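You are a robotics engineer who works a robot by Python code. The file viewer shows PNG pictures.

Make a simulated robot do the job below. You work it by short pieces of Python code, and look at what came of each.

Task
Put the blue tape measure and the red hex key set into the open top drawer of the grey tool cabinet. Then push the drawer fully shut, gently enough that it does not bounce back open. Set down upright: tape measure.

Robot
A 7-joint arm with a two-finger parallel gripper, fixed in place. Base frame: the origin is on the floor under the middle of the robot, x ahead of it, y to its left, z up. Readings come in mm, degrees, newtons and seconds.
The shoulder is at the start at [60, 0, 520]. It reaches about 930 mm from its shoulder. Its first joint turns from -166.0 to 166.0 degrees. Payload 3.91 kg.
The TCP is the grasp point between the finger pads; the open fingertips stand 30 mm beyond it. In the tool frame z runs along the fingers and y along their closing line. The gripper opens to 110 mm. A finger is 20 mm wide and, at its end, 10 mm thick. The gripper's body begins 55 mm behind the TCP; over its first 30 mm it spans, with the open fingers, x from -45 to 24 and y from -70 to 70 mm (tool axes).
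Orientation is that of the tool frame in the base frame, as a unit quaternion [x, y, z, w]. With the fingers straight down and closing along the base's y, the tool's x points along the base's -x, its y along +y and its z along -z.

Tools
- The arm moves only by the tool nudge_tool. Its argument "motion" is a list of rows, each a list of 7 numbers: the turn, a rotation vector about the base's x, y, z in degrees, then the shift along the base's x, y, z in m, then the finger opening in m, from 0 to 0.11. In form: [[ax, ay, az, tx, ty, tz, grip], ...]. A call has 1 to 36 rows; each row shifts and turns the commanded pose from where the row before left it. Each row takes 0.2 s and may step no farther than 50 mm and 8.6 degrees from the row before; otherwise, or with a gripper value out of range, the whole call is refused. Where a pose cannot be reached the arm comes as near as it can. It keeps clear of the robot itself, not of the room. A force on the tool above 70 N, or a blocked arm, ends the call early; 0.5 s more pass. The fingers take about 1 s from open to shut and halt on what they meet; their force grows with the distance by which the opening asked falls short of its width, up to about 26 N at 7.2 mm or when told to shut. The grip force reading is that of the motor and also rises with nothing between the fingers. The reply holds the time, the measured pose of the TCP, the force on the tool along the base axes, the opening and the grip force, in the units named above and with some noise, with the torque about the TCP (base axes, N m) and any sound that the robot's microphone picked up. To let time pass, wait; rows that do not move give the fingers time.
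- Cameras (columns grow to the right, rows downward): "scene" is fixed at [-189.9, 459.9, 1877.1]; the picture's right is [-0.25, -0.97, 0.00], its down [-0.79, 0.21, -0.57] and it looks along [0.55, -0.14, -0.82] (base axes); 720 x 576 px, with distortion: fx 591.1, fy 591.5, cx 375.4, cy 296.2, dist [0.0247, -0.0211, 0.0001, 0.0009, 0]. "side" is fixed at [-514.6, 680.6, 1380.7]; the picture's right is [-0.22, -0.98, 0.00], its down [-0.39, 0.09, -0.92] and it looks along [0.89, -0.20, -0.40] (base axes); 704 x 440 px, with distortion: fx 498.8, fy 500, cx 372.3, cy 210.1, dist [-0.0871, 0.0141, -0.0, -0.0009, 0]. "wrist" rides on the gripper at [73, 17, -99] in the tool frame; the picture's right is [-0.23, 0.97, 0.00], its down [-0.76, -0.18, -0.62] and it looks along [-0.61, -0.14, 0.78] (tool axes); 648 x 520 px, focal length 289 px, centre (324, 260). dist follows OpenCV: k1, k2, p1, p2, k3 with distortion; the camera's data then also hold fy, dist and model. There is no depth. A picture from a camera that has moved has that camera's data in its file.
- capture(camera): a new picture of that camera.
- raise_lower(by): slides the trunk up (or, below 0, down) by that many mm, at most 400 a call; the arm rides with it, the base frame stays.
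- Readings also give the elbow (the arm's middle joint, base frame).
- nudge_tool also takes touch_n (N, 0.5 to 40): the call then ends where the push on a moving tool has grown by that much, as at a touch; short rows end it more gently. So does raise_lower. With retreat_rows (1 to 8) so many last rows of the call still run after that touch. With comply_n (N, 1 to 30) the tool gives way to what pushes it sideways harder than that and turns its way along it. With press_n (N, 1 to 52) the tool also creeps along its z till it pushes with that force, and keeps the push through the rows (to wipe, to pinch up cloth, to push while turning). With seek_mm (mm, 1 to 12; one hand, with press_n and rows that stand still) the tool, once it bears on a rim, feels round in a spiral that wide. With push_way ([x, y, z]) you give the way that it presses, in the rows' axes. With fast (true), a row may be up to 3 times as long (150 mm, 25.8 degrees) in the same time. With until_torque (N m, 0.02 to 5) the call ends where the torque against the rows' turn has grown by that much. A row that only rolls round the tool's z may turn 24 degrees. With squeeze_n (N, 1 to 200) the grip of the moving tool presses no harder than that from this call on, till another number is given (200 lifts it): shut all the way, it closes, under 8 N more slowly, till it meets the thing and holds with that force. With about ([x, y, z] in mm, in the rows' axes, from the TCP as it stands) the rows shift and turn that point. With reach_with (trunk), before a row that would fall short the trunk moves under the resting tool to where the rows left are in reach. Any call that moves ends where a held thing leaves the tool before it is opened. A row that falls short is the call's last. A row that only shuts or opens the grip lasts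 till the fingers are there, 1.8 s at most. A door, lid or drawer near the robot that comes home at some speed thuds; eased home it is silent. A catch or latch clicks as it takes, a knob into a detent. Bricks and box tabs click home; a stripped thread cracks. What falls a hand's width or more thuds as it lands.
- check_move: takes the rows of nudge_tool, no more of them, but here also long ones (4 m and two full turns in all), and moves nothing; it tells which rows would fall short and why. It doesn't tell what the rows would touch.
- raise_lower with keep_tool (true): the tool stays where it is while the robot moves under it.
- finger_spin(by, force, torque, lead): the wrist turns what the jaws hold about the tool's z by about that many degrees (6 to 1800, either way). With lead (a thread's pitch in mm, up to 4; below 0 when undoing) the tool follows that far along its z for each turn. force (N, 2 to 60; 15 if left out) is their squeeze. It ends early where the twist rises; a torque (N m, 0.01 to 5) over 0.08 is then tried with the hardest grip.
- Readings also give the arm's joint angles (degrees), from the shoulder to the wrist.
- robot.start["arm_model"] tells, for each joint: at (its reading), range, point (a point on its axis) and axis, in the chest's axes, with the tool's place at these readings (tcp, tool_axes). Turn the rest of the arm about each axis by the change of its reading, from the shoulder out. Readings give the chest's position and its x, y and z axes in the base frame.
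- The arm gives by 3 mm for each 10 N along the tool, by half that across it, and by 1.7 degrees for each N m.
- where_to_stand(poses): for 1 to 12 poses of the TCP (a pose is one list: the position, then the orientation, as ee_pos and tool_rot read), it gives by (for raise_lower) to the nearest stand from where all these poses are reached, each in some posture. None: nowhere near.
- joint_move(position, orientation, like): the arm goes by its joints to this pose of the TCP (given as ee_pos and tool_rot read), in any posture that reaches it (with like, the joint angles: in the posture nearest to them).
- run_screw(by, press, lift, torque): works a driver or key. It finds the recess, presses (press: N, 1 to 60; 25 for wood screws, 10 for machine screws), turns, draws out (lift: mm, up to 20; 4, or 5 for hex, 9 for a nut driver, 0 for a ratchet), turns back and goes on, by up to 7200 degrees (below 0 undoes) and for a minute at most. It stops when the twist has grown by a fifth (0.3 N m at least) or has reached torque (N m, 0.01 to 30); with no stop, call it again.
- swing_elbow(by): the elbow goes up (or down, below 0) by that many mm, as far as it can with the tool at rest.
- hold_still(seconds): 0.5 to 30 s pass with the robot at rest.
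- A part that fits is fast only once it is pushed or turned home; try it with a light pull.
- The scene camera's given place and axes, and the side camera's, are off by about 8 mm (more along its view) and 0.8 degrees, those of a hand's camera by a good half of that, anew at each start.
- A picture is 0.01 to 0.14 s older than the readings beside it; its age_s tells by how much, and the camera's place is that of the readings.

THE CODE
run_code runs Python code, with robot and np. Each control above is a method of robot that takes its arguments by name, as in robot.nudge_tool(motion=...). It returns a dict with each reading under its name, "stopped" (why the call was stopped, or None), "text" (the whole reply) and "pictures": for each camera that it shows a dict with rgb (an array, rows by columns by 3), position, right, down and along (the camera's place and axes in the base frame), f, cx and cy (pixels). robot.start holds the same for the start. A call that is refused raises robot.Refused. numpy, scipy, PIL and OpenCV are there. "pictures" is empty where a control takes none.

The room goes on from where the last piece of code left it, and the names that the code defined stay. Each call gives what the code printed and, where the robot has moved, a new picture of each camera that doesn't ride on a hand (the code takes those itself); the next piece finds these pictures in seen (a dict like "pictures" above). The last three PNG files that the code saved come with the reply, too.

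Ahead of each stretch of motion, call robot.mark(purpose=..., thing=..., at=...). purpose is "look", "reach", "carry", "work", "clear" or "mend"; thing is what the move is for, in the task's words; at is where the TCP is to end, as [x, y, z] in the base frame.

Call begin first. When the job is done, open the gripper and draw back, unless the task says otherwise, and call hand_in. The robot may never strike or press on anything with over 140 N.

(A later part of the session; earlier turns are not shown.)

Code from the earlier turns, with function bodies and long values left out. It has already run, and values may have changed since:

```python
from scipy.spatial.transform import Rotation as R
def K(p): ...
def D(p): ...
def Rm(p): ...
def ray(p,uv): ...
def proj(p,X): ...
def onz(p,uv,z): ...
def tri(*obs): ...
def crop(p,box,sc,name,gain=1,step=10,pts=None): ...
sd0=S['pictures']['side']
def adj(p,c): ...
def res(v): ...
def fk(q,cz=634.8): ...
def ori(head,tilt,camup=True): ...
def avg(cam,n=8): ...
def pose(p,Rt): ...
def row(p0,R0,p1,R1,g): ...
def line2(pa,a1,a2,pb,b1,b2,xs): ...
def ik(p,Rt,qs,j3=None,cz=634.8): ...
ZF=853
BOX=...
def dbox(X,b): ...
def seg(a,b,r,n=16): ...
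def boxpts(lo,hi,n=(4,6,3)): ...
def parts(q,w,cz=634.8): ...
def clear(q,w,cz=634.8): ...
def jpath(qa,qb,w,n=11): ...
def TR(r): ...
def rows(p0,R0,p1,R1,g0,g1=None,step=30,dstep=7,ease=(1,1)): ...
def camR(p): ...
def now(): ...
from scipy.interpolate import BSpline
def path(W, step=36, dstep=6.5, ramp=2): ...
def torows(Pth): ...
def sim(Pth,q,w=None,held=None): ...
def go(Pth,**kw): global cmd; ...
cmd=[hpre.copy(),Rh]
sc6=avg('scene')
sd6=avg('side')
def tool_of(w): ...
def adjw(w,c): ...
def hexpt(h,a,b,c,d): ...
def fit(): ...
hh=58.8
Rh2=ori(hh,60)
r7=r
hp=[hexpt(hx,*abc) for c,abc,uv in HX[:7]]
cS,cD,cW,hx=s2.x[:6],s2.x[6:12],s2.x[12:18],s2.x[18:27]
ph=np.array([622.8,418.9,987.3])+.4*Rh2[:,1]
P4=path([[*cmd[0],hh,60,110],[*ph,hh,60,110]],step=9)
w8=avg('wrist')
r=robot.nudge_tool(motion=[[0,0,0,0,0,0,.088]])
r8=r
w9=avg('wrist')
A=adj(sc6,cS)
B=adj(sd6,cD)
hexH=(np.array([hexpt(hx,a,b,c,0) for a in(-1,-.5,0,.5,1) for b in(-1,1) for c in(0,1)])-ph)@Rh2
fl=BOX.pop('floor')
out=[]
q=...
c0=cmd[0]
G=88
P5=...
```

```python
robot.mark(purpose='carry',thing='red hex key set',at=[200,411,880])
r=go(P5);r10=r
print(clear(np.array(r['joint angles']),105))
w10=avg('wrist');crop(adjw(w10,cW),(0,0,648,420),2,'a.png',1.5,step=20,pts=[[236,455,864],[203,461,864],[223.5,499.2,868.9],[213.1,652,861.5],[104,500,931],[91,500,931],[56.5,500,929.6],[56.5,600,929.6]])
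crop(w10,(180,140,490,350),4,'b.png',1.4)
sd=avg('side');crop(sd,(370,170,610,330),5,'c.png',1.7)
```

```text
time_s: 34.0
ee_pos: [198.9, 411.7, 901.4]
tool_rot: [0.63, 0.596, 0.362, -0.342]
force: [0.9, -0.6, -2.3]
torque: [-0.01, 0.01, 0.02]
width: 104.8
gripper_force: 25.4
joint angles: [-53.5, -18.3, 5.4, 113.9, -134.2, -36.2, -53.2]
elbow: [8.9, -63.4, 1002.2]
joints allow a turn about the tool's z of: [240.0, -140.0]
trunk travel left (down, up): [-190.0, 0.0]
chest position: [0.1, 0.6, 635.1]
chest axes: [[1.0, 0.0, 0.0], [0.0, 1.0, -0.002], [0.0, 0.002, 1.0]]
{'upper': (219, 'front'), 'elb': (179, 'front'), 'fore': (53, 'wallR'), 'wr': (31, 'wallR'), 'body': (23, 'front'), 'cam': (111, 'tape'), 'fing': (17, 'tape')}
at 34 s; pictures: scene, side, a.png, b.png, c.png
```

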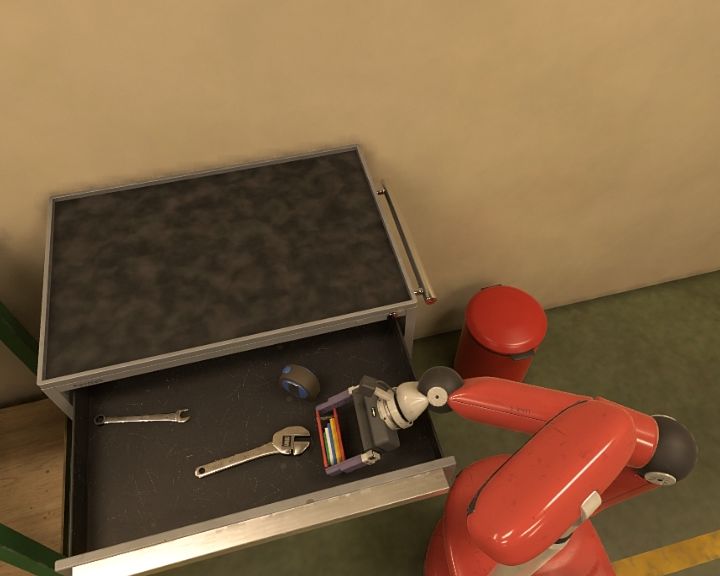

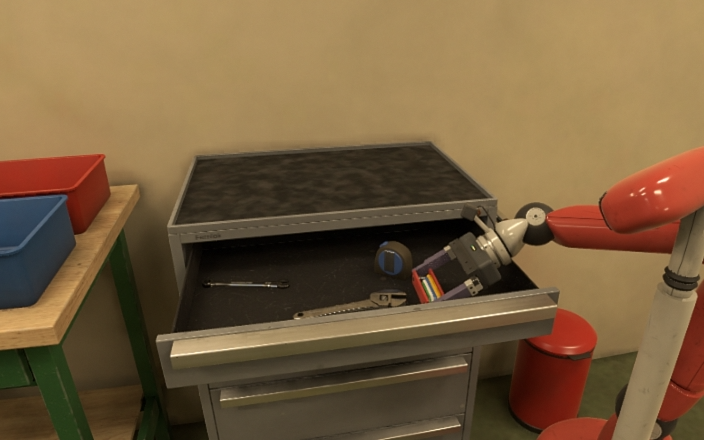

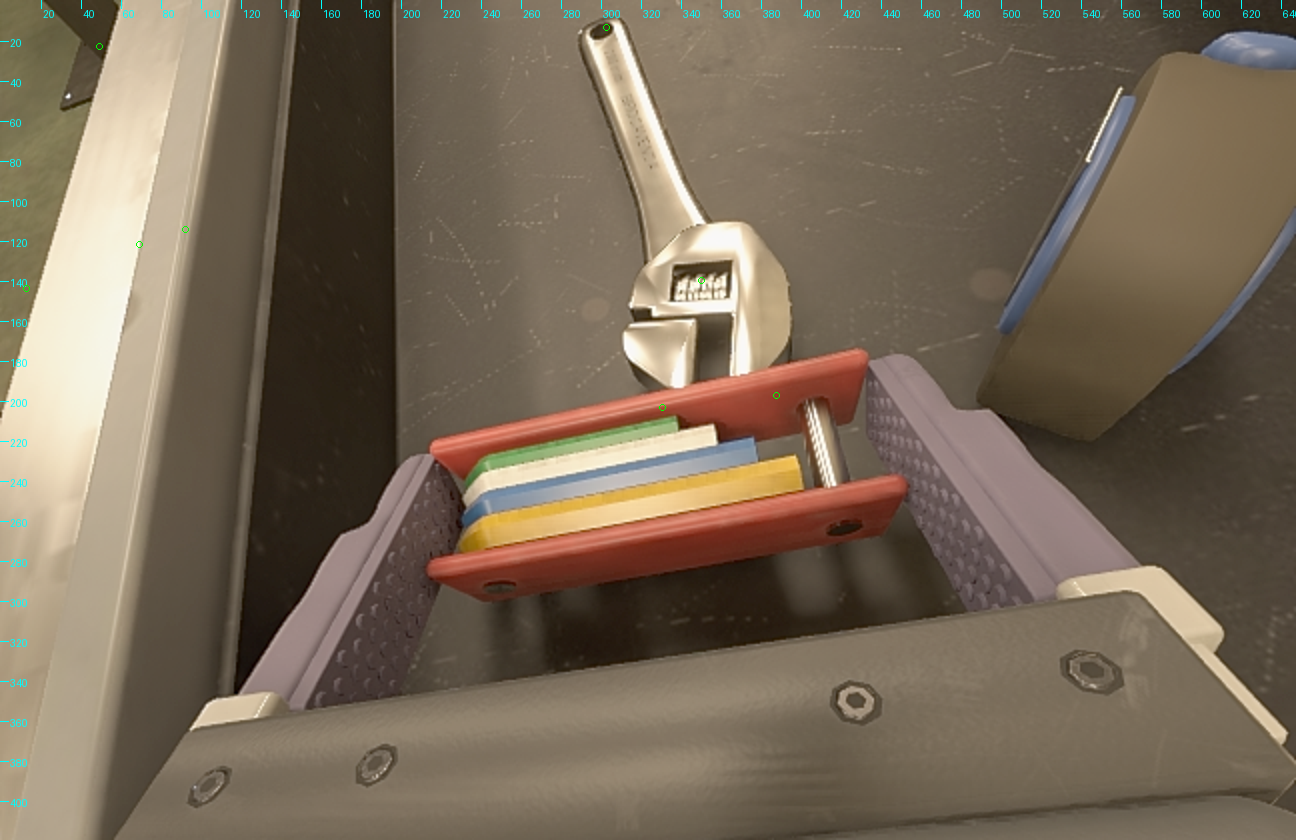

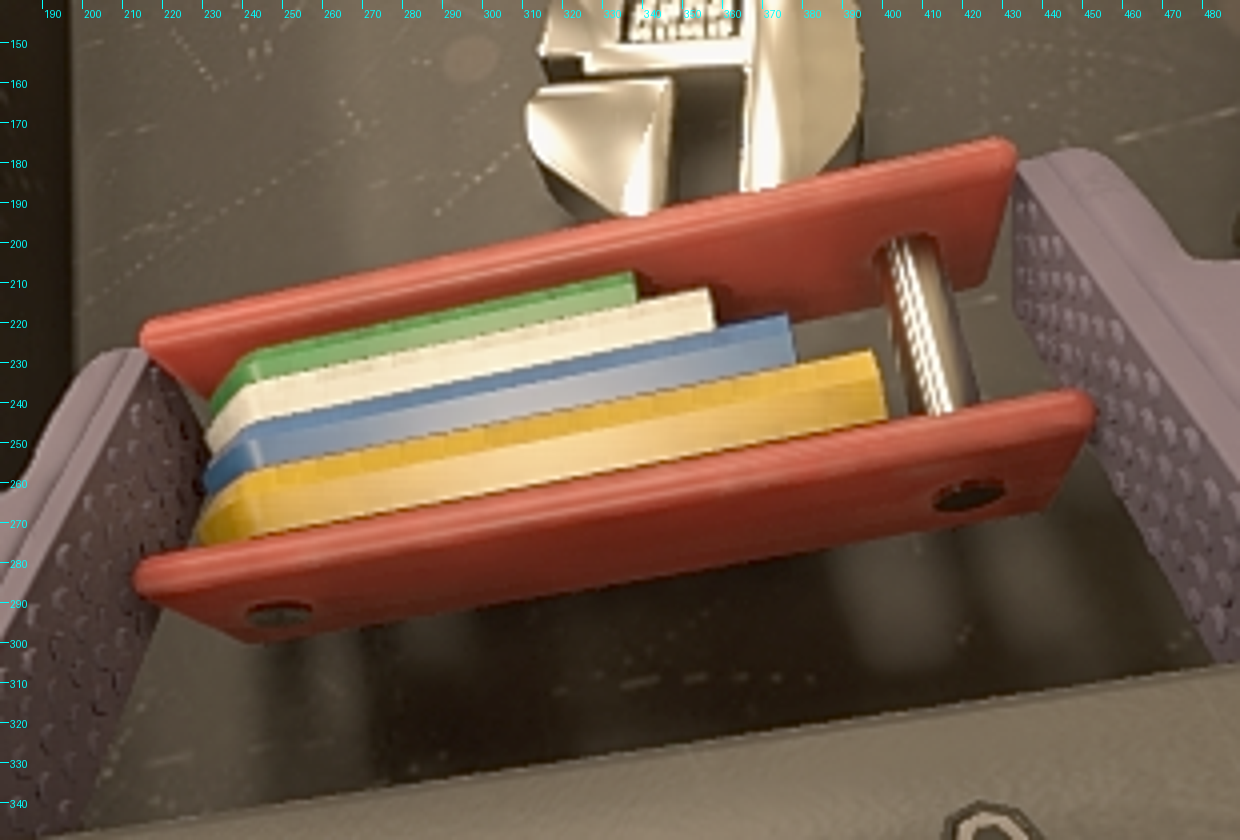

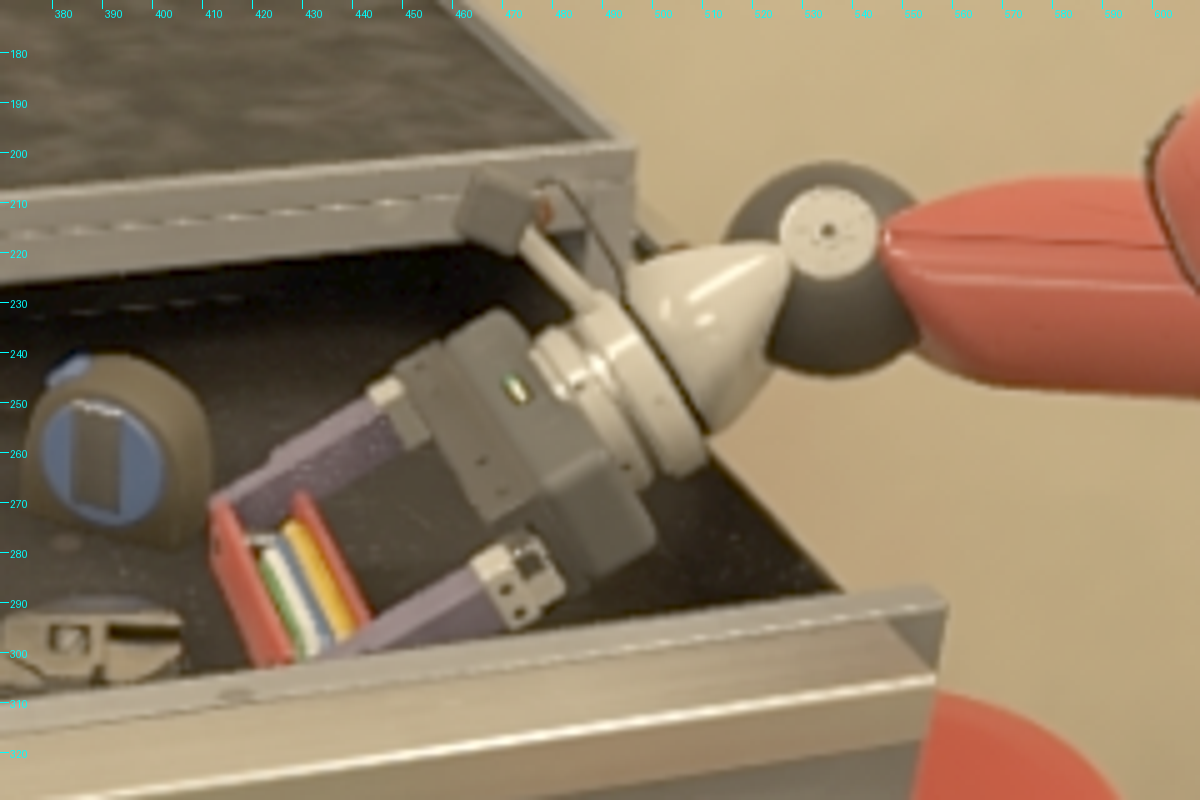

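```python
r=robot.nudge_tool(motion=[[0,0,0,0,.0007,-.004,.088]]*3+[[0,0,0,0,0,-.002,.088]]*7,touch_n=2.5);print(r['text']);r11=r
print(clear(np.array(r['joint angles']),105))
w11=avg('wrist');crop(w11,(180,140,490,350),4,'b.png',1.4);print(tool_of(w11)[0])
sd=avg('side');crop(sd,(370,170,610,330),5,'c.png',1.7)
```

```text
time_s: 36.6
ee_pos: [199.1, 412.8, 879.9]
tool_rot: [0.631, 0.596, 0.361, -0.342]
force: [0.8, 0.0, -1.1]
torque: [0.0, 0.02, -0.01]
width: 104.8
gripper_force: 26.5
joint angles: [-54.8, -17.9, 4.6, 117.2, -131.1, -33.3, -57.2]
elbow: [11.6, -64.2, 1002.3]
joints allow a turn about the tool's z of: [240.0, -140.0]
trunk travel left (down, up): [-190.0, 0.0]
chest position: [0.1, 0.5, 635.0]
chest axes: [[1.0, 0.0, 0.0001], [0.0, 1.0, -0.0019], [-0.0001, 0.0019, 1.0]]
stopped in row 10: the force on the tool changed by as much as was asked; the commanded pose now lies on the row's line, as far along as the tool got
{'upper': (218, 'front'), 'elb': (174, 'front'), 'fore': (31, 'wallR'), 'wr': (13, 'wallR'), 'body': (17, 'floor'), 'cam': (94, 'tape'), 'fing': (5, 'floor')}
[198.58954111 413.57068922 881.21709224]
at 37 s; pictures: scene, side, b.png, c.png
```

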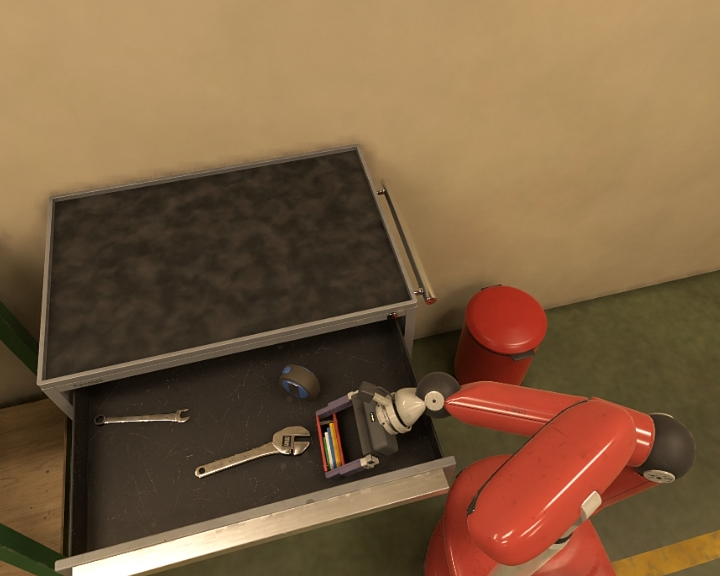

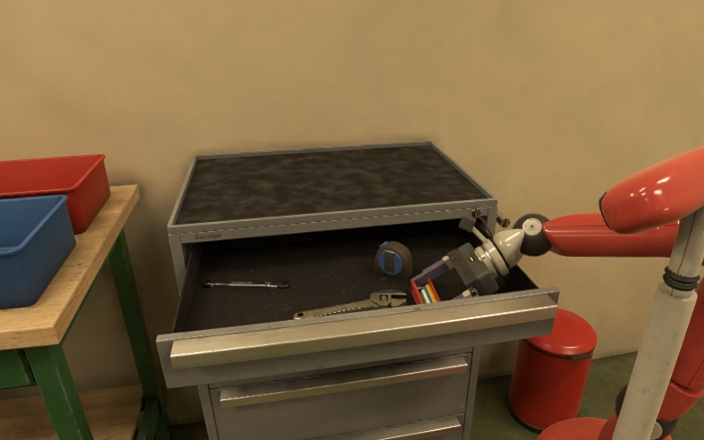

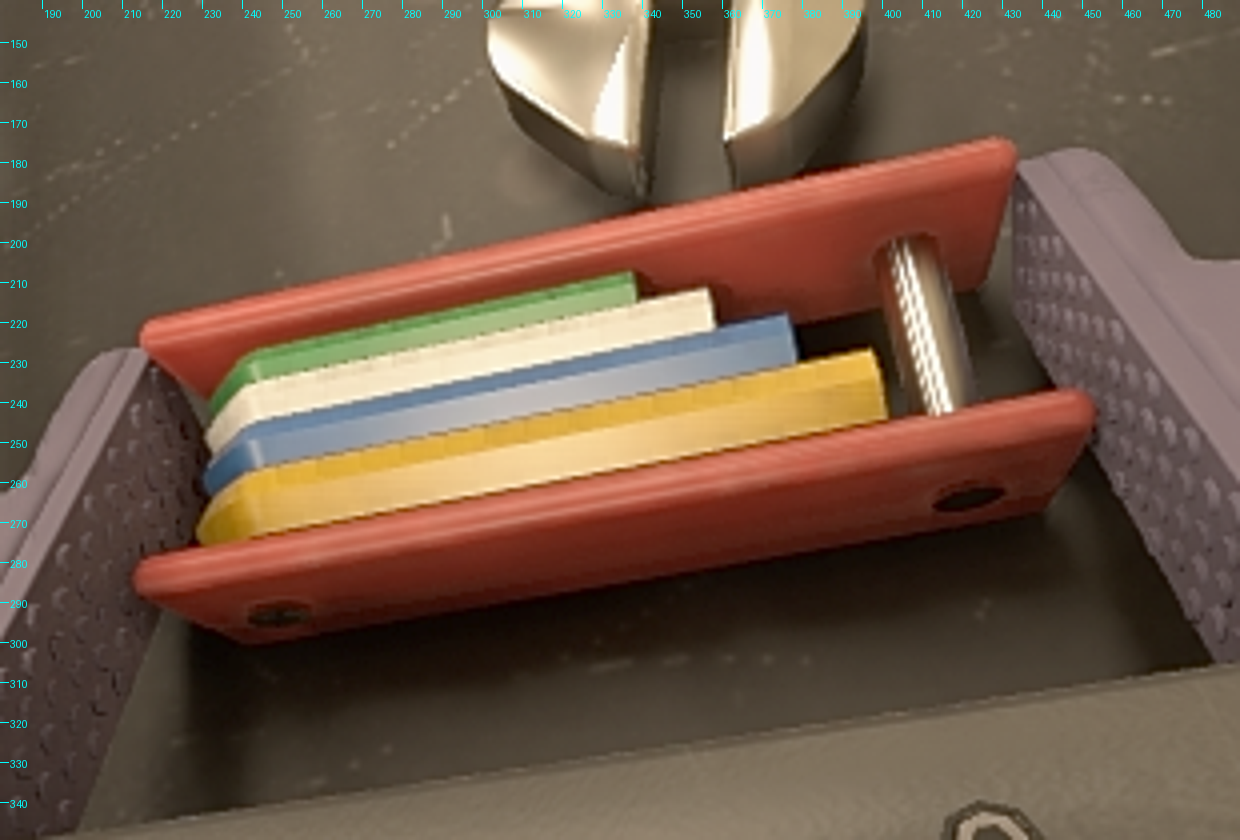

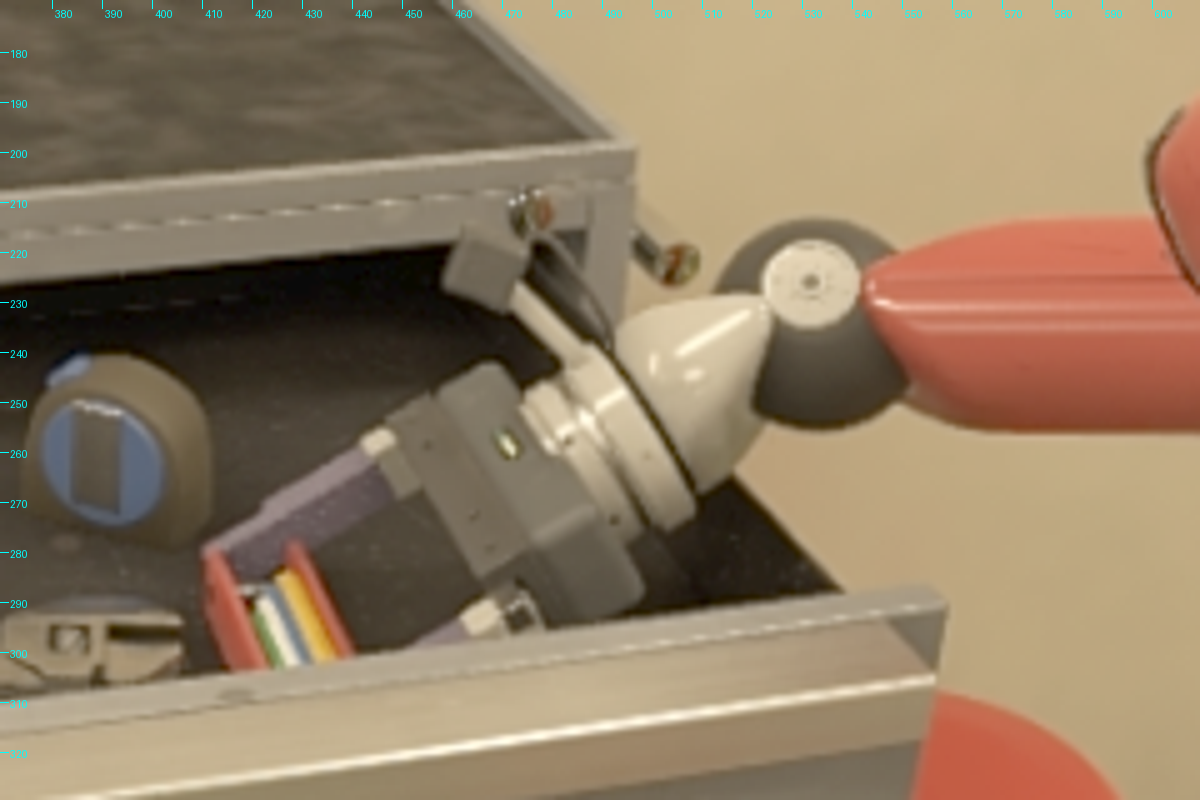

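```python
def ony(p,uv,y):
    o,d=ray(p,uv); return o+d*(y-o[1])/d[1]
print('lip top/bottom',ony(B,(556.3,304.8),259.4),ony(B,(554,317.5),259.4))
print('2nd handle R, L',ony(B,(467,364),259.4),ony(B,(219.5,400),836),'top handle L',ony(B,(169.8,356),836))
cmd=[np.array([200,413.1,880.5]),ori(87,60)];c0=cmd[0]
P6=path([[*c0,87,60,110],[200,411,915,87,60,110],[200,410,935,87,60,110],[190,415,965,87,60,40],[172,425,985,87,60,0]],step=24,ramp=2)
qe=sim(P6,r11['joint angles'])
Rp=ori(30,70)
tip=np.array([[x,y,29] for x in(-10,10) for y in(-10,10)])@Rp.T;print(tip.round(1))
for pp in([0,520,921],[-10,520,930]):
    qp,e=ik(np.array(pp,float),Rp,[-115,5,0,85,-70,85,-95],0);print(qp.round(),e)
    jpath(qe,qp,0,16)
q,e=ik(np.array([325,520,920.]),Rp,qp);print(q.round(),e)
print(robot.where_to_stand(poses=[pose([0,520,921],Rp),pose([150,520,921],Rp),pose([325,520,921],Rp)])['text'])
```

```text
lip top/bottom [ 56.90884373 259.4        929.52775538] [ 56.51195562 259.4        905.48640376]
2nd handle R, L [352.29687163 259.4        557.65729868] [344.68078511 836.         564.98785614] top handle L [ 54.24175488 836.         930.47988345]
[200. 413. 888.  87.  60. 110.] [ -54.  -18.    5.  116. -132.  -34.  -56.] 0.0 [('fing', (11, 'floor')), ('wr', (19, 'wallR')), ('body', (24, 'floor'))]
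[200. 412. 903.  87.  60. 110.] [ -53.  -18.    5.  114. -134.  -36.  -54.] 0.0 [('fing', (13, 'tape')), ('body', (24, 'front')), ('wr', (31, 'wallR'))]
[200. 410. 926.  87.  60. 110.] [ -52.  -18.    6.  110. -136.  -39.  -50.] 0.0 [('fing', (14, 'tape')), ('body', (25, 'front')), ('wr', (51, 'wallR'))]
[196. 412. 948.  87.  60.  79.] [ -51.  -18.    8.  106. -139.  -42.  -46.] 0.0 [('body', (22, 'front')), ('fing', (34, 'front')), ('wr', (68, 'front'))]
[185. 418. 968.  87.  60.  35.] [ -50.  -18.   10.  102. -142.  -44.  -42.] 0.0 [('body', (27, 'front')), ('fing', (48, 'front')), ('wr', (75, 'front'))]
[177. 422. 980.  87.  60.  11.] [ -49.  -17.   12.  100. -143.  -45.  -39.] 0.0 [('body', (36, 'front')), ('fing', (55, 'front')), ('wr', (79, 'front'))]
[172. 425. 985.  87.  60.   0.] [ -49.  -17.   13.   99. -144.  -45.  -37.] 0.0 [('body', (42, 'front')), ('fing', (58, 'front')), ('wr', (81, 'front'))]
[[ 15.6  20.6 -19.3]
 [ 25.6   3.3 -19.3]
 [ 21.6  24.   -0.5]
 [ 31.6   6.7  -0.5]]
[-118.   15.   -0.   81.  -70.   86.  -85.] 2.6213950622618795e-12
0.0 [172. 425. 985.] [ 0.05  0.86 -0.5 ] body (42, 'front')
0.07 [ 163.  455. 1010.] [ 0.03  0.93 -0.37] body (56, 'front')
0.13 [ 155.  481. 1033.] [ 0.03  0.97 -0.24] body (71, 'front')
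0.2 [ 149.  503. 1053.] [ 0.05  0.99 -0.13] body (85, 'front')
0.27 [ 144.  522. 1069.] [ 0.09  1.   -0.03] body (96, 'front')
0.33 [ 140.  538. 1080.] [0.15 0.99 0.05] fore (93, 'front')
0.4 [ 136.  551. 1085.] [0.22 0.97 0.1 ] fore (89, 'front')
0.47 [ 132.  562. 1084.] [0.3  0.95 0.12] fore (86, 'front')
0.53 [ 126.  571. 1077.] [0.38 0.92 0.12] body (80, 'front')
0.6 [ 118.  576. 1064.] [0.47 0.88 0.09] body (63, 'front')
0.67 [ 108.  578. 1046.] [0.55 0.84 0.04] body (49, 'front')
0.73 [  93.  576. 1024.] [ 0.62  0.78 -0.03] body (33, 'front')
0.8 [ 75. 570. 999.] [ 0.68  0.72 -0.11] body (16, 'handle')
0.87 [ 53. 559. 972.] [ 0.74  0.65 -0.19] body (17, 'handle')
0.93 [ 28. 542. 946.] [ 0.78  0.57 -0.27] fing (-1, 'handle')
1.0 [  0. 520. 921.] [ 0.81  0.47 -0.34] fing (21, 'handle')
[-119.   16.    0.   78.  -70.   88.  -87.] 2.807383270678277e-12
0.0 [172. 425. 985.] [ 0.05  0.86 -0.5 ] body (42, 'front')
0.07 [ 163.  456. 1011.] [ 0.03  0.93 -0.37] body (57, 'front')
0.13 [ 155.  482. 1036.] [ 0.03  0.97 -0.23] body (74, 'front')
0.2 [ 148.  505. 1057.] [ 0.05  0.99 -0.12] body (88, 'front')
0.27 [ 143.  523. 1075.] [ 0.09  1.   -0.01] fore (99, 'front')
0.33 [ 138.  539. 1087.] [0.15 0.99 0.07] fore (95, 'front')
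0.4 [ 134.  553. 1093.] [0.22 0.97 0.12] fore (92, 'front')
0.47 [ 130.  563. 1093.] [0.3  0.94 0.14] fore (89, 'front')
0.53 [ 124.  572. 1086.] [0.39 0.91 0.14] fore (85, 'handle')
0.6 [ 115.  577. 1073.] [0.47 0.87 0.11] body (71, 'front')
0.67 [ 104.  579. 1055.] [0.55 0.83 0.06] body (57, 'front')
0.73 [  88.  577. 1033.] [ 0.63  0.78 -0.01] body (42, 'front')
0.8 [  69.  571. 1008.] [ 0.69  0.72 -0.1 ] body (25, 'handle')
0.87 [ 46. 559. 982.] [ 0.74  0.65 -0.18] body (25, 'handle')
0.93 [ 19. 543. 955.] [ 0.78  0.56 -0.27] fing (10, 'handle')
1.0 [-10. 520. 930.] [ 0.81  0.47 -0.34] fing (31, 'handle')
[-92.   8. -17.  90. -67.  45. -99.] 0.00010406802391751297
by: 0.0
at 37 s; pictures: scene, side
```

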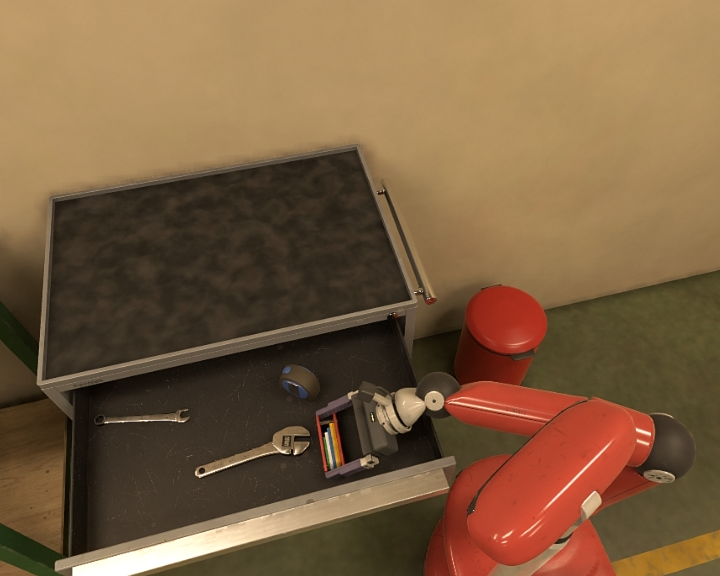

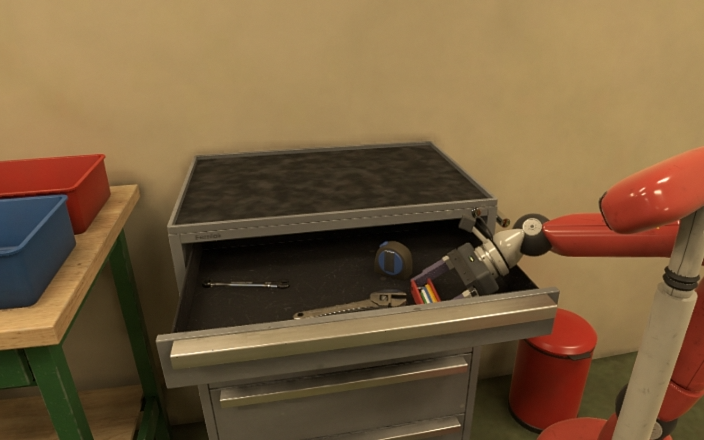

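```python
P6=path([[*c0,87,60,110],[200,411,915,87,60,110],[200,410,940,87,60,110],[196,415,972,87,60,30],[180,425,992,87,60,0]],step=24,ramp=2)
robot.mark(purpose='clear',thing='red hex key set',at=[180,425,992])
r=robot.nudge_tool(motion=[[0,0,0,0,0,0,.11]]);print(r['width'],r['force'],r['gripper_force'])
assert r['width']>108.5
r=go(P6)
pp=np.array([-14,520,960.])
qp,e=ik(pp,Rp,[-115,5,0,85,-70,85,-95],0)
qa=np.array(r['joint angles'])
mn=min(min(v[0] for v in clear(qa+(qp-qa)*s,10).values()) for s in np.linspace(0,1,41));print(qp,mn)
assert mn>25
robot.mark(purpose='reach',thing='top drawer',at=[22,520,919])
r=robot.joint_move(position=pp.tolist(),orientation=R.from_matrix(Rp).as_quat().tolist(),like=qp.tolist());print(r['text']);r12=r
cmd=[pp.copy(),Rp]
w12=avg('wrist');crop(adjw(w12,cW),(0,0,648,420),2,'a.png',1.3,step=20,pts=[[56.5,y,z] for y in(450,500,550,600) for z in(929.6,905.5)]+[[91,y,931.3] for y in(450,500,550,600)])
```

```text
110.2 [-0.1, 0.6, 0.0] 0.1
time_s: 38.9
ee_pos: [179.2, 423.8, 992.3]
tool_rot: [0.63, 0.596, 0.363, -0.341]
force: [0.1, 0.8, 0.0]
torque: [0.02, -0.02, 0.02]
width: 0.0
gripper_force: 20.0
joint angles: [-47.0, -16.8, 13.0, 97.2, -144.2, -46.8, -37.5]
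elbow: [2.4, -46.6, 1003.1]
joints allow a turn about the tool's z of: [220.0, -150.0]
trunk travel left (down, up): [-190.0, 0.0]
chest position: [-0.1, 0.6, 635.1]
chest axes: [[1.0, 0.0, 0.0004], [0.0, 1.0, -0.002], [-0.0004, 0.002, 1.0]]
[-119.58293613   16.45680704    0.           72.07927413  -69.99312527   90.09817091  -91.51499279] 33
Traceback (most recent call last):
  File "code33", line 13, in <module>
    r=robot.joint_move(position=pp.tolist(),orientation=R.from_matrix(Rp).as_quat().tolist(),like=qp.tolist());print(r['text']);r12=r
Refused: it found no way there; nothing moved
at 39 s; pictures: scene, side
```

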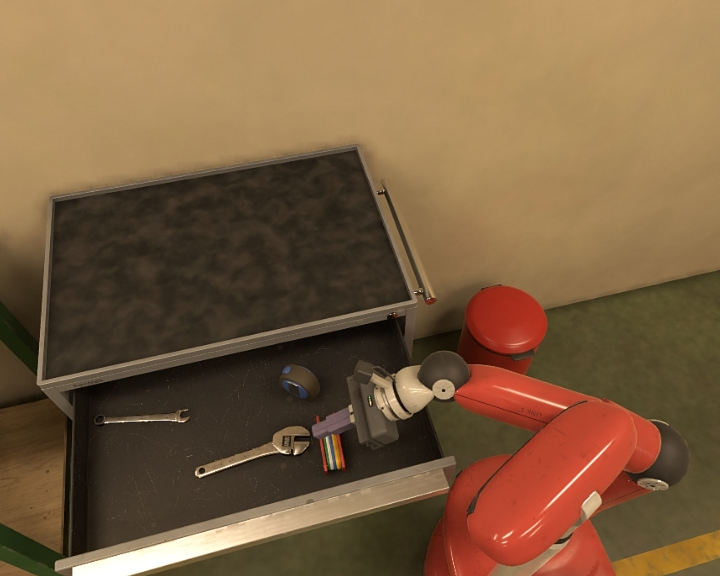

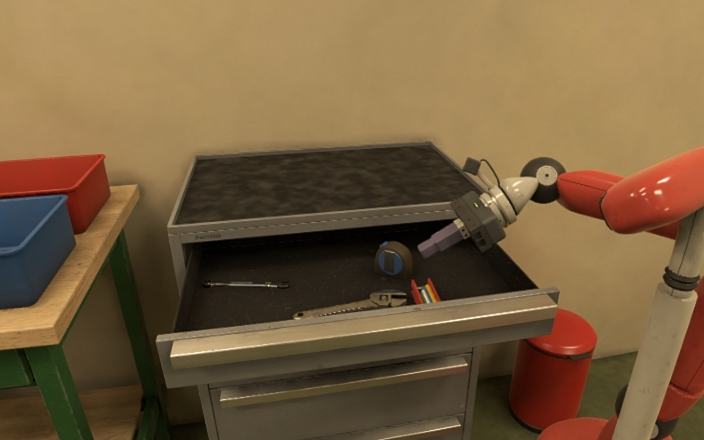

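```python
r13=r
sc=adj(avg('scene'),cS);sd=adj(avg('side'),cD)
print('head L',tri((sc,(505,527)),(sd,(628,207))),'neck top',tri((sc,(590,497)),(adj(sd0,cD),(692,257))))
crop(sc,(420,340,720,576),4,'a.png',1.3)
print(cmd[0])
def chk(W):
    Pth=path([[*cmd[0],87,60,0]]+W,step=45,dstep=8,ramp=1);print(len(Pth),W[-1],robot.check_move(motion=torows(Pth))['text']);return Pth
for y in(450,520,600,680):
    for h,tl in((30,70),(87,60),(87,85),(45,85)):
        chk([[100,y,990,(87+h)/2,tl,0],[0,y,990,h,tl,0],[0,y,920,h,tl,0]])
```

```text
head L (array([ -58.5,  259.8, 1146.2]), [7.1, 7.1]) neck top (array([ -31. ,  102.3, 1043. ]), [8.5, 8.5])
[180. 425. 992.]
10 [0, 450, 920, 30, 70, 0] would fall short: row 4, 5, 6, 7, 8, 9 (row 4: the arm would meet the robot's body; short by 21.0 mm and 7.0 degrees; another posture of the arm reaches the last pose; with reach_with the robot looks for a place from which the rows are in reach)
7 [0, 450, 920, 87, 60, 0] would fall short: row 4 (row 4: the arm would meet the robot's body; short by 38.0 mm and 0.0 degrees; another posture of the arm reaches the last pose; with reach_with the robot looks for a place from which the rows are in reach)
7 [0, 450, 920, 87, 85, 0] would fall short: row 5 (row 5: the arm would meet the robot's body; short by 5.0 mm and 0.0 degrees; another posture of the arm reaches the last pose; with reach_with the robot looks for a place from which the rows are in reach)
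9 [0, 450, 920, 45, 85, 0] would fall short: row 4, 5, 6, 7, 8, 9 (row 4: the arm would meet the robot's body; short by 11.0 mm and 4.0 degrees; another posture of the arm reaches the last pose; with reach_with the robot looks for a place from which the rows are in reach)
10 [0, 520, 920, 30, 70, 0] would fall short: row 4, 5, 6, 7, 8, 9, 10 (row 4: the arm would meet the robot's body; short by 26.0 mm and 7.0 degrees; another posture of the arm reaches the last pose; with reach_with the robot looks for a place from which the rows are in reach)
7 [0, 520, 920, 87, 60, 0] would fall short: row 5, 6 (row 5: the arm would meet the robot's body; short by 20.0 mm and 0.0 degrees; another posture of the arm reaches the last pose; with reach_with the robot looks for a place from which the rows are in reach)
7 [0, 520, 920, 87, 85, 0] every row is in reach
9 [0, 520, 920, 45, 85, 0] would fall short: row 4, 5, 6, 7, 8 (row 4: the arm would meet the robot's body; short by 19.0 mm and 5.0 degrees; another posture of the arm reaches the last pose; with reach_with the robot looks for a place from which the rows are in reach)
10 [0, 600, 920, 30, 70, 0] would fall short: row 3, 4, 5, 6, 7, 8, 9, 10 (row 3: the arm would meet the robot's body; short by 5.0 mm and 1.0 degrees; another posture of the arm reaches the last pose; with reach_with the robot looks for a place from which the rows are in reach)
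9 [0, 600, 920, 87, 60, 0] would fall short: row 6, 7, 8 (row 6: the arm would meet the robot's body; short by 29.0 mm and 0.0 degrees; another posture of the arm reaches the last pose; with reach_with the robot looks for a place from which the rows are in reach)
9 [0, 600, 920, 87, 85, 0] every row is in reach
9 [0, 600, 920, 45, 85, 0] would fall short: row 4, 5, 6, 7, 8, 9 (row 4: the arm would meet the robot's body; short by 29.0 mm and 5.0 degrees; another posture of the arm reaches the last pose; with reach_with the robot looks for a place from which the rows are in reach)
11 [0, 680, 920, 30, 70, 0] would fall short: row 4, 5, 6, 7, 8, 9, 10, 11 (row 4: the arm would meet the robot's body; short by 23.0 mm and 3.0 degrees; no clear posture reaches the last pose from here; it does with the tool turned by [8.0, -7.0, 10.0] degrees about the base axes; with reach_with the robot looks for a place from which the rows are in reach)
10 [0, 680, 920, 87, 60, 0] would fall short: row 5, 7, 8, 9 (row 5: the arm would meet the robot's body; short by 20.0 mm and 0.0 degrees; another posture of the arm reaches the last pose; with reach_with the robot looks for a place from which the rows are in reach)
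10 [0, 680, 920, 87, 85, 0] would fall short: row 8, 9 (row 8: the arm would meet the robot's body; short by 29.0 mm and 0.0 degrees; another posture of the arm reaches the last pose; with reach_with the robot looks for a place from which the rows are in reach)
10 [0, 680, 920, 45, 85, 0] would fall short: row 4, 5, 6, 7, 8, 9, 10 (row 4: the arm would meet the robot's body; short by 7.0 mm and 1.0 degrees; another posture of the arm reaches the last pose; with reach_with the robot looks for a place from which the rows are in reach)
at 39 s; pictures: scene, side, a.png
```

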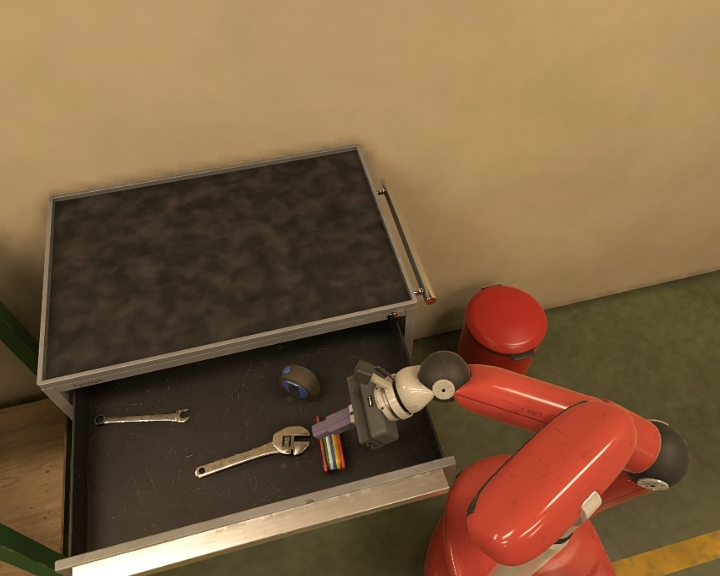

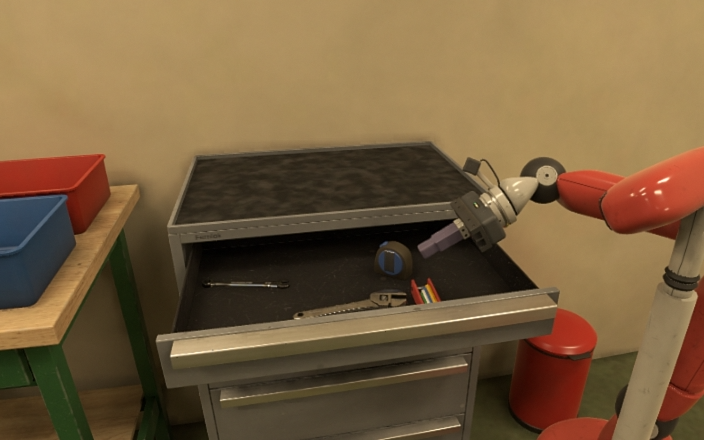

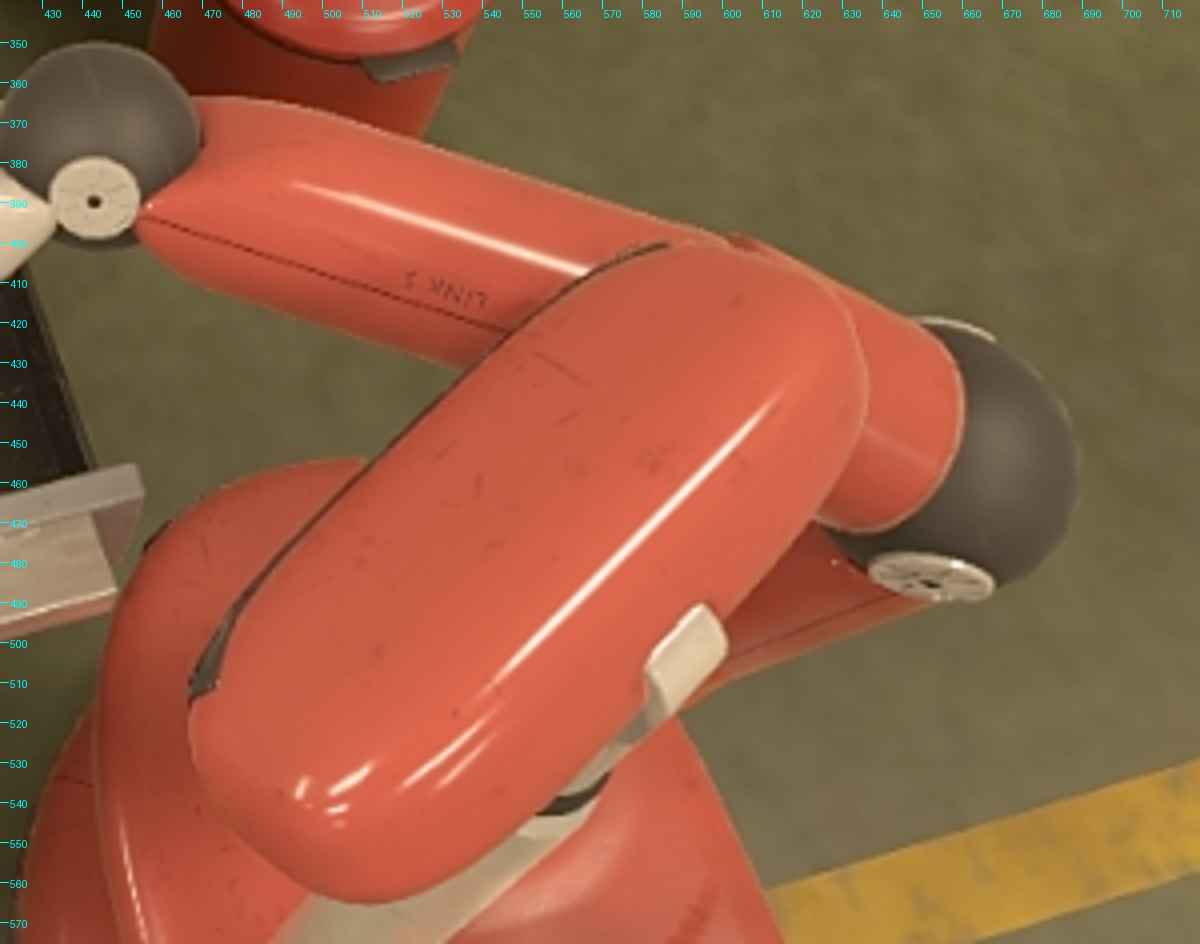

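```python
def ori3(h,tl,ro): return ori(h,tl)@R.from_euler('z',ro,degrees=True).as_matrix()
HB=np.r_[boxpts([-25,-60,-100],[25,60,-55],(5,13,4)),boxpts([-46,-22,-110],[-24,22,-55],(3,5,4)),[[78,18,-106,24.]],seg([0,0,-142],[0,0,-205],43,5)]
FG=np.r_[boxpts([-10,-10,8],[10,10,29],(2,2,12)),boxpts([-10,-15,-50],[10,15,8],(2,2,30))][:,:3]
def contact(Rt,zc=909):
    X=FG@Rt.T;z=zc-29*Rt[2,2]
    m=(X[:,2]+z<929.6)&(X[:,2]+z>905.5);return X[m,0].max(),z
def dboxes(s):
    return {'front':([91+s,235,835],[108+s,861,932]),'handle':([56.3+s,259,905],[91+s,836,930]),'rim':([388,212,930],[850,884,969]),'tape':([285+s,413,ZF],[362+s,496,924]),'wall':([108+s,246,845],[392+s,253,915])}
def handclear(p,Rt,s):
    X=HB[:,:3]@Rt.T+p;return min((round(float((dbox(X,b)-HB[:,3]).min())),n) for n,b in dboxes(s).items())
def pushpose(s,y,h,tl,ro):
    Rt=ori3(h,tl,ro);dx,z=contact(Rt);return np.array([56.3+s-dx,y,z]),Rt
print('start')
for h in(100,115,130):
    for tl in(35,45,55):
        print(h,tl,[(ro,handclear(*pushpose(0,480,h,tl,ro),0)[0]) for ro in(-90,-60,-30,0,30,60,90)])
print('end')
for h in(60,75,90):
    for tl in(25,35,45,55):
        print(h,tl,[(ro,handclear(*pushpose(298,480,h,tl,ro),298)[0]) for ro in(-90,-60,-45,-30,-15,0,30,60,90,120)])
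```

```text
start
100 35 [(-90, 13), (-60, 12), (-30, 19), (0, 21), (30, 16), (60, 11), (90, 13)]
100 45 [(-90, -4), (-60, 4), (-30, 3), (0, 6), (30, 0), (60, -5), (90, -4)]
100 55 [(-90, -12), (-60, -7), (-30, -7), (0, -11), (30, -10), (60, -12), (90, -12)]
115 35 [(-90, 11), (-60, 11), (-30, 19), (0, 20), (30, 16), (60, 11), (90, 11)]
115 45 [(-90, -5), (-60, -7), (-30, 2), (0, 6), (30, 0), (60, -7), (90, -5)]
115 55 [(-90, -12), (-60, -11), (-30, -11), (0, -11), (30, -7), (60, -12), (90, -12)]
130 35 [(-90, 11), (-60, 9), (-30, 17), (0, 19), (30, 18), (60, 9), (90, 11)]
130 45 [(-90, -6), (-60, -4), (-30, 0), (0, 4), (30, 2), (60, -6), (90, -6)]
130 55 [(-90, -12), (-60, -12), (-30, -7), (0, -11), (30, -11), (60, -11), (90, -12)]
end
60 25 [(-90, 29), (-60, 27), (-45, 26), (-30, 20), (-15, 17), (0, 21), (30, 18), (60, 35), (90, 33), (120, 31)]
60 35 [(-90, 30), (-60, 29), (-45, 24), (-30, 16), (-15, 17), (0, 21), (30, 19), (60, 26), (90, 23), (120, 32)]
60 45 [(-90, 25), (-60, 28), (-45, 22), (-30, 16), (-15, 20), (0, 21), (30, 19), (60, 14), (90, 16), (120, 22)]
60 55 [(-90, 15), (-60, 20), (-45, 17), (-30, 17), (-15, 18), (0, 7), (30, 11), (60, 12), (90, 14), (120, 11)]
75 25 [(-90, 17), (-60, 17), (-45, 18), (-30, 18), (-15, 12), (0, 6), (30, 10), (60, 15), (90, 31), (120, 20)]
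75 35 [(-90, 16), (-60, 14), (-45, 18), (-30, 12), (-15, 4), (0, 3), (30, 4), (60, 17), (90, 16), (120, 6)]
75 45 [(-90, 12), (-60, 13), (-45, 15), (-30, 5), (-15, 0), (0, 3), (30, 2), (60, 6), (90, -1), (120, 2)]
75 55 [(-90, 9), (-60, 3), (-45, 5), (-30, 1), (-15, 2), (0, 3), (30, -6), (60, -5), (90, -21), (120, -12)]
90 25 [(-90, 7), (-60, 10), (-45, 10), (-30, 10), (-15, 11), (0, 6), (30, 3), (60, -1), (90, 19), (120, 15)]
90 35 [(-90, -2), (-60, 2), (-45, 3), (-30, 9), (-15, 2), (0, -6), (30, -2), (60, -2), (90, 13), (120, -5)]
90 45 [(-90, -4), (-60, -1), (-45, 3), (-30, 2), (-15, -7), (0, -11), (30, -7), (60, -3), (90, -4), (120, -27)]
90 55 [(-90, -12), (-60, -7), (-45, -6), (-30, -5), (-15, -14), (0, -11), (30, -13), (60, -10), (90, -21), (120, -33)]
at 39 s; pictures: none, as the robot has not moved
```

```python
from scipy.spatial.transform import Slerp
def approach(ps,Rs,n=9):
    W=np.array([cmd[0],[ps[0]-5,ps[1],1000],[ps[0]-16,ps[1],975],[ps[0]-14,ps[1],ps[2]]]);k=2
    C=BSpline(np.r_[0,0,np.linspace(0,1,3),1,1],W,2)(np.linspace(0,1,400));s=np.r_[0,np.cumsum(np.linalg.norm(np.diff(C,axis=0),axis=1))];s/=s[-1]
    w=np.array([.35,.7]+[1]*(n-5)+[.75,.5,.25]);u=np.cumsum(w)/w.sum()
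    sl=Slerp([0,1],R.from_matrix([cmd[1],Rs]))
    return [(np.array([np.interp(a,s,C[:,j]) for j in range(3)]),sl(min(1,a/.85)).as_matrix()) for a in u]
def prow(L,g=0):
    p,Rt=cmd;m=[]
    for pn,Rn in L: m.append(row(p,Rt,pn,Rn,g));p,Rt=pn,Rn
    return m
def plan(y,o0,o1):
    o0,o1=np.array(o0,float),np.array(o1,float)
    return approach(*pushpose(0,y,*o0))+[pushpose(s,y,*(o0+(o1-o0)*min(1,s/270))) for s in np.linspace(0,304,11)]
for y in(350,390,430,480):
    for o0,o1 in(((118,37,0),(76,40,-50)),((135,38,0),(78,38,-45))):
        L=plan(y,o0,o1);q=np.array(r13['joint angles']);Q=[]
        for p,Rt in L: q,e=ik(p,Rt,q);Q.append(q)
        print(y,o0,o1,Q[8].round(),Q[-1].round(),robot.check_move(motion=prow(L))['text'][:170])
```

```text
350 (118, 37, 0) (76, 40, -50) [ -56.  -22.   17.  100. -148.  -74.  -46.] [ -48.   -7.   -5.   90. -157.  -64.  -88.] would fall short: row 5, 6 (row 5: the arm would meet the robot's body; short by 10.0 mm and 2.0 degrees; another posture of the arm reaches the last pose; with reach_wit
350 (135, 38, 0) (78, 38, -45) [ -61.  -17.   12.   98. -143.  -81.  -63.] [ -47.   -5.   -5.   88. -157.  -67.  -84.] every row is in reach
390 (118, 37, 0) (76, 40, -50) [ -56.  -16.   21.   96. -150.  -71.  -43.] [ -45.   -2.    2.   86. -159.  -62.  -84.] would fall short: row 5, 6 (row 5: the arm would meet the robot's body; short by 10.0 mm and 2.0 degrees; another posture of the arm reaches the last pose; with reach_wit
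390 (135, 38, 0) (78, 38, -45) [ -59.  -11.   16.   93. -144.  -78.  -61.] [ -45.   -1.    1.   83. -159.  -66.  -80.] every row is in reach
430 (118, 37, 0) (76, 40, -50) [ -55.   -9.   26.   90. -153.  -69.  -40.] [ -42.    2.    8.   80. -162.  -61.  -79.] every row is in reach
430 (135, 38, 0) (78, 38, -45) [ -59.   -5.   20.   87. -146.  -76.  -58.] [ -44.    4.    6.   78. -162.  -65.  -75.] every row is in reach
480 (118, 37, 0) (76, 40, -50) [ -57.   -1.   30.   82. -160.  -67.  -35.] [ -42.    9.   16.   73. -169.  -61.  -72.] every row is in reach
480 (135, 38, 0) (78, 38, -45) [ -59.    3.   25.   79. -151.  -74.  -53.] [ -45.   10.   11.   70. -167.  -65.  -69.] every row is in reach
at 39 s; pictures: scene, side
```

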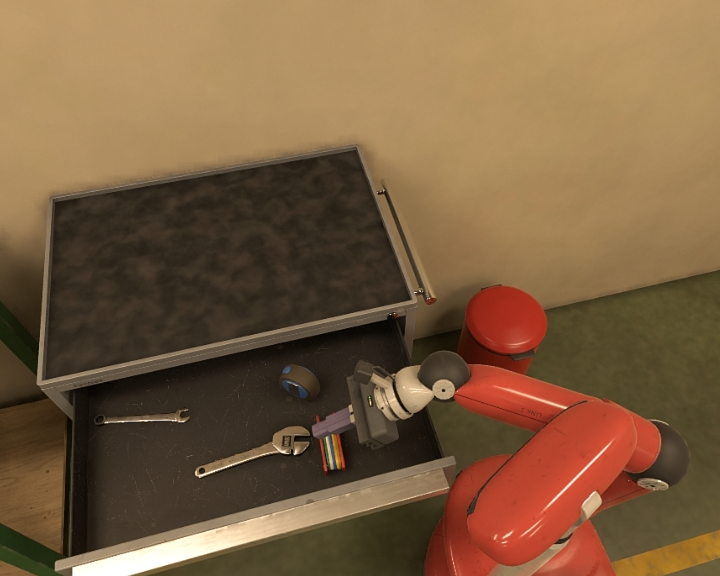

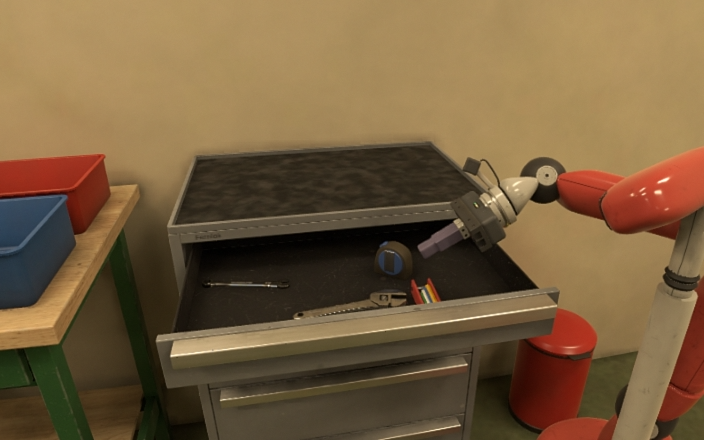

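```python
YP=410;O0=np.array([127,37,0.]);O1=np.array([76,39,-50.])
def PP(s): return pushpose(s,YP,*(O0+(O1-O0)*np.clip((s-20)/240,0,1)))
LA=approach(*PP(0),n=12)
q=np.array(r13['joint angles']);mn=99
for p,Rt in LA:
    q,e=ik(p,Rt,q);fc=min(float(dbox(FG@Rt.T+p,b).min()) for b in dboxes(0).values());print(p.round(),q.round(),handclear(p,Rt,0),round(fc));mn=min(mn,fc,handclear(p,Rt,0)[0])
for s in np.linspace(0,300,16):
    p,Rt=PP(s);q,e=ik(p,Rt,q);print(s,p.round(1),q.round(),handclear(p,Rt,s),clear(q,0)['fore'])
ck=robot.check_move(motion=prow(LA+[PP(s) for s in np.linspace(0,306,20)]))['text'];print(ck,mn)
assert ck.startswith('every') and mn>9
robot.mark(purpose='reach',thing='top drawer',at=LA[-1][0].tolist())
r=robot.nudge_tool(motion=prow(LA));print(r['text']);cmd=list(LA[-1]);r14=r
w14=avg('wrist');crop(adjw(w14,cW),(0,0,648,420),2,'a.png',1.2,step=20,pts=[[56.5,y,z] for y in(400,420,450,500) for z in(929.6,905.5)]+[[91,y,931.3] for y in(420,450,500)])
sd=avg('side');crop(sd,(370,170,610,370),5,'c.png',1.5)
```

```text
[172. 424. 992.] [ -48.  -16.   13.   97. -144.  -48.  -38.] (64, 'front') 66
[157. 423. 993.] [ -49.  -16.   13.   95. -144.  -52.  -39.] (60, 'front') 53
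[135. 420. 994.] [ -50.  -16.   14.   93. -145.  -56.  -40.] (58, 'front') 40
[113. 418. 995.] [ -51.  -15.   15.   91. -146.  -61.  -41.] (60, 'front') 37
[ 91. 416. 995.] [ -52.  -14.   16.   89. -147.  -65.  -42.] (64, 'front') 37
[ 69. 414. 995.] [ -54.  -13.   18.   86. -148.  -69.  -42.] (68, 'front') 37
[ 47. 412. 994.] [ -55.  -11.   19.   84. -149.  -73.  -42.] (71, 'front') 36
[ 27. 410. 987.] [ -56.  -10.   21.   83. -150.  -76.  -43.] (68, 'front') 38
[ 24. 410. 965.] [ -57.   -9.   21.   85. -150.  -78.  -47.] (50, 'front') 29
[ 24. 410. 949.] [ -57.   -9.   21.   88. -149.  -76.  -49.] (34, 'front') 20
[ 24. 410. 938.] [ -57.  -10.   21.   90. -148.  -74.  -50.] (23, 'front') 15
[ 24. 410. 932.] [ -57.  -10.   21.   91. -148.  -74.  -51.] (18, 'front') 12
0.0 [ 38.1 410.  932.2] [ -57.  -10.   19.   91. -148.  -75.  -53.] (16, 'front') (112, 'front')
20.0 [ 58.1 410.  932.2] [ -56.   -9.   17.   91. -147.  -76.  -55.] (16, 'front') (112, 'front')
40.0 [ 78.6 410.  932.1] [ -55.   -9.   16.   91. -148.  -75.  -58.] (17, 'front') (113, 'front')
60.0 [ 98.5 410.  932.1] [ -54.   -9.   15.   91. -149.  -74.  -60.] (16, 'handle') (114, 'front')
80.0 [118.9 410.  932. ] [ -53.   -9.   14.   91. -150.  -73.  -63.] (15, 'handle') (115, 'front')
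100.0 [138.7 410.  932. ] [ -52.   -9.   12.   91. -151.  -71.  -65.] (15, 'handle') (117, 'front')
120.0 [158.5 410.  931.9] [ -51.   -9.   12.   91. -152.  -70.  -67.] (14, 'handle') (118, 'front')
140.0 [178.7 410.  931.9] [ -50.   -9.   11.   91. -153.  -69.  -68.] (14, 'handle') (121, 'front')
160.0 [198.5 410.  931.8] [ -50.   -8.   10.   91. -154.  -67.  -70.] (15, 'handle') (123, 'front')
180.0 [218.4 410.  931.7] [ -49.   -8.    9.   90. -156.  -66.  -72.] (15, 'handle') (125, 'front')
200.0 [238.2 410.  931.7] [ -48.   -7.    9.   90. -158.  -65.  -73.] (16, 'handle') (127, 'front')
220.0 [257.9 410.  931.6] [ -48.   -6.    8.   89. -159.  -63.  -74.] (18, 'handle') (129, 'front')
240.0 [277.6 410.  931.6] [ -47.   -5.    8.   88. -161.  -62.  -75.] (20, 'handle') (130, 'wallR')
260.0 [297.3 410.  931.5] [ -46.   -4.    7.   87. -164.  -61.  -76.] (22, 'handle') (129, 'wallR')
280.0 [317.3 410.  931.5] [ -45.   -2.    6.   85. -162.  -62.  -78.] (22, 'handle') (120, 'rimF')
300.0 [337.3 410.  931.5] [ -44.    0.    5.   83. -161.  -63.  -80.] (14, 'rim') (108, 'rimF')
every row is in reach 12.492101486825856
time_s: 42.6
ee_pos: [23.4, 409.9, 933.4]
tool_rot: [0.422, 0.849, 0.141, -0.285]
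force: [-0.6, -0.7, 0.5]
torque: [0.02, 0.0, -0.04]
width: 0.0
gripper_force: 20.0
joint angles: [-87.6, -9.7, -3.8, 91.5, -154.7, -71.2, -45.8]
elbow: [61.6, -26.6, 1011.3]
joints allow a turn about the tool's z of: [220.0, -130.0]
trunk travel left (down, up): [-190.0, 0.0]
chest position: [-0.1, 0.7, 634.9]
chest axes: [[1.0, 0.0, 0.0003], [0.0, 1.0, -0.0022], [-0.0003, 0.0022, 1.0]]
at 43 s; pictures: scene, side, a.png, c.png
```

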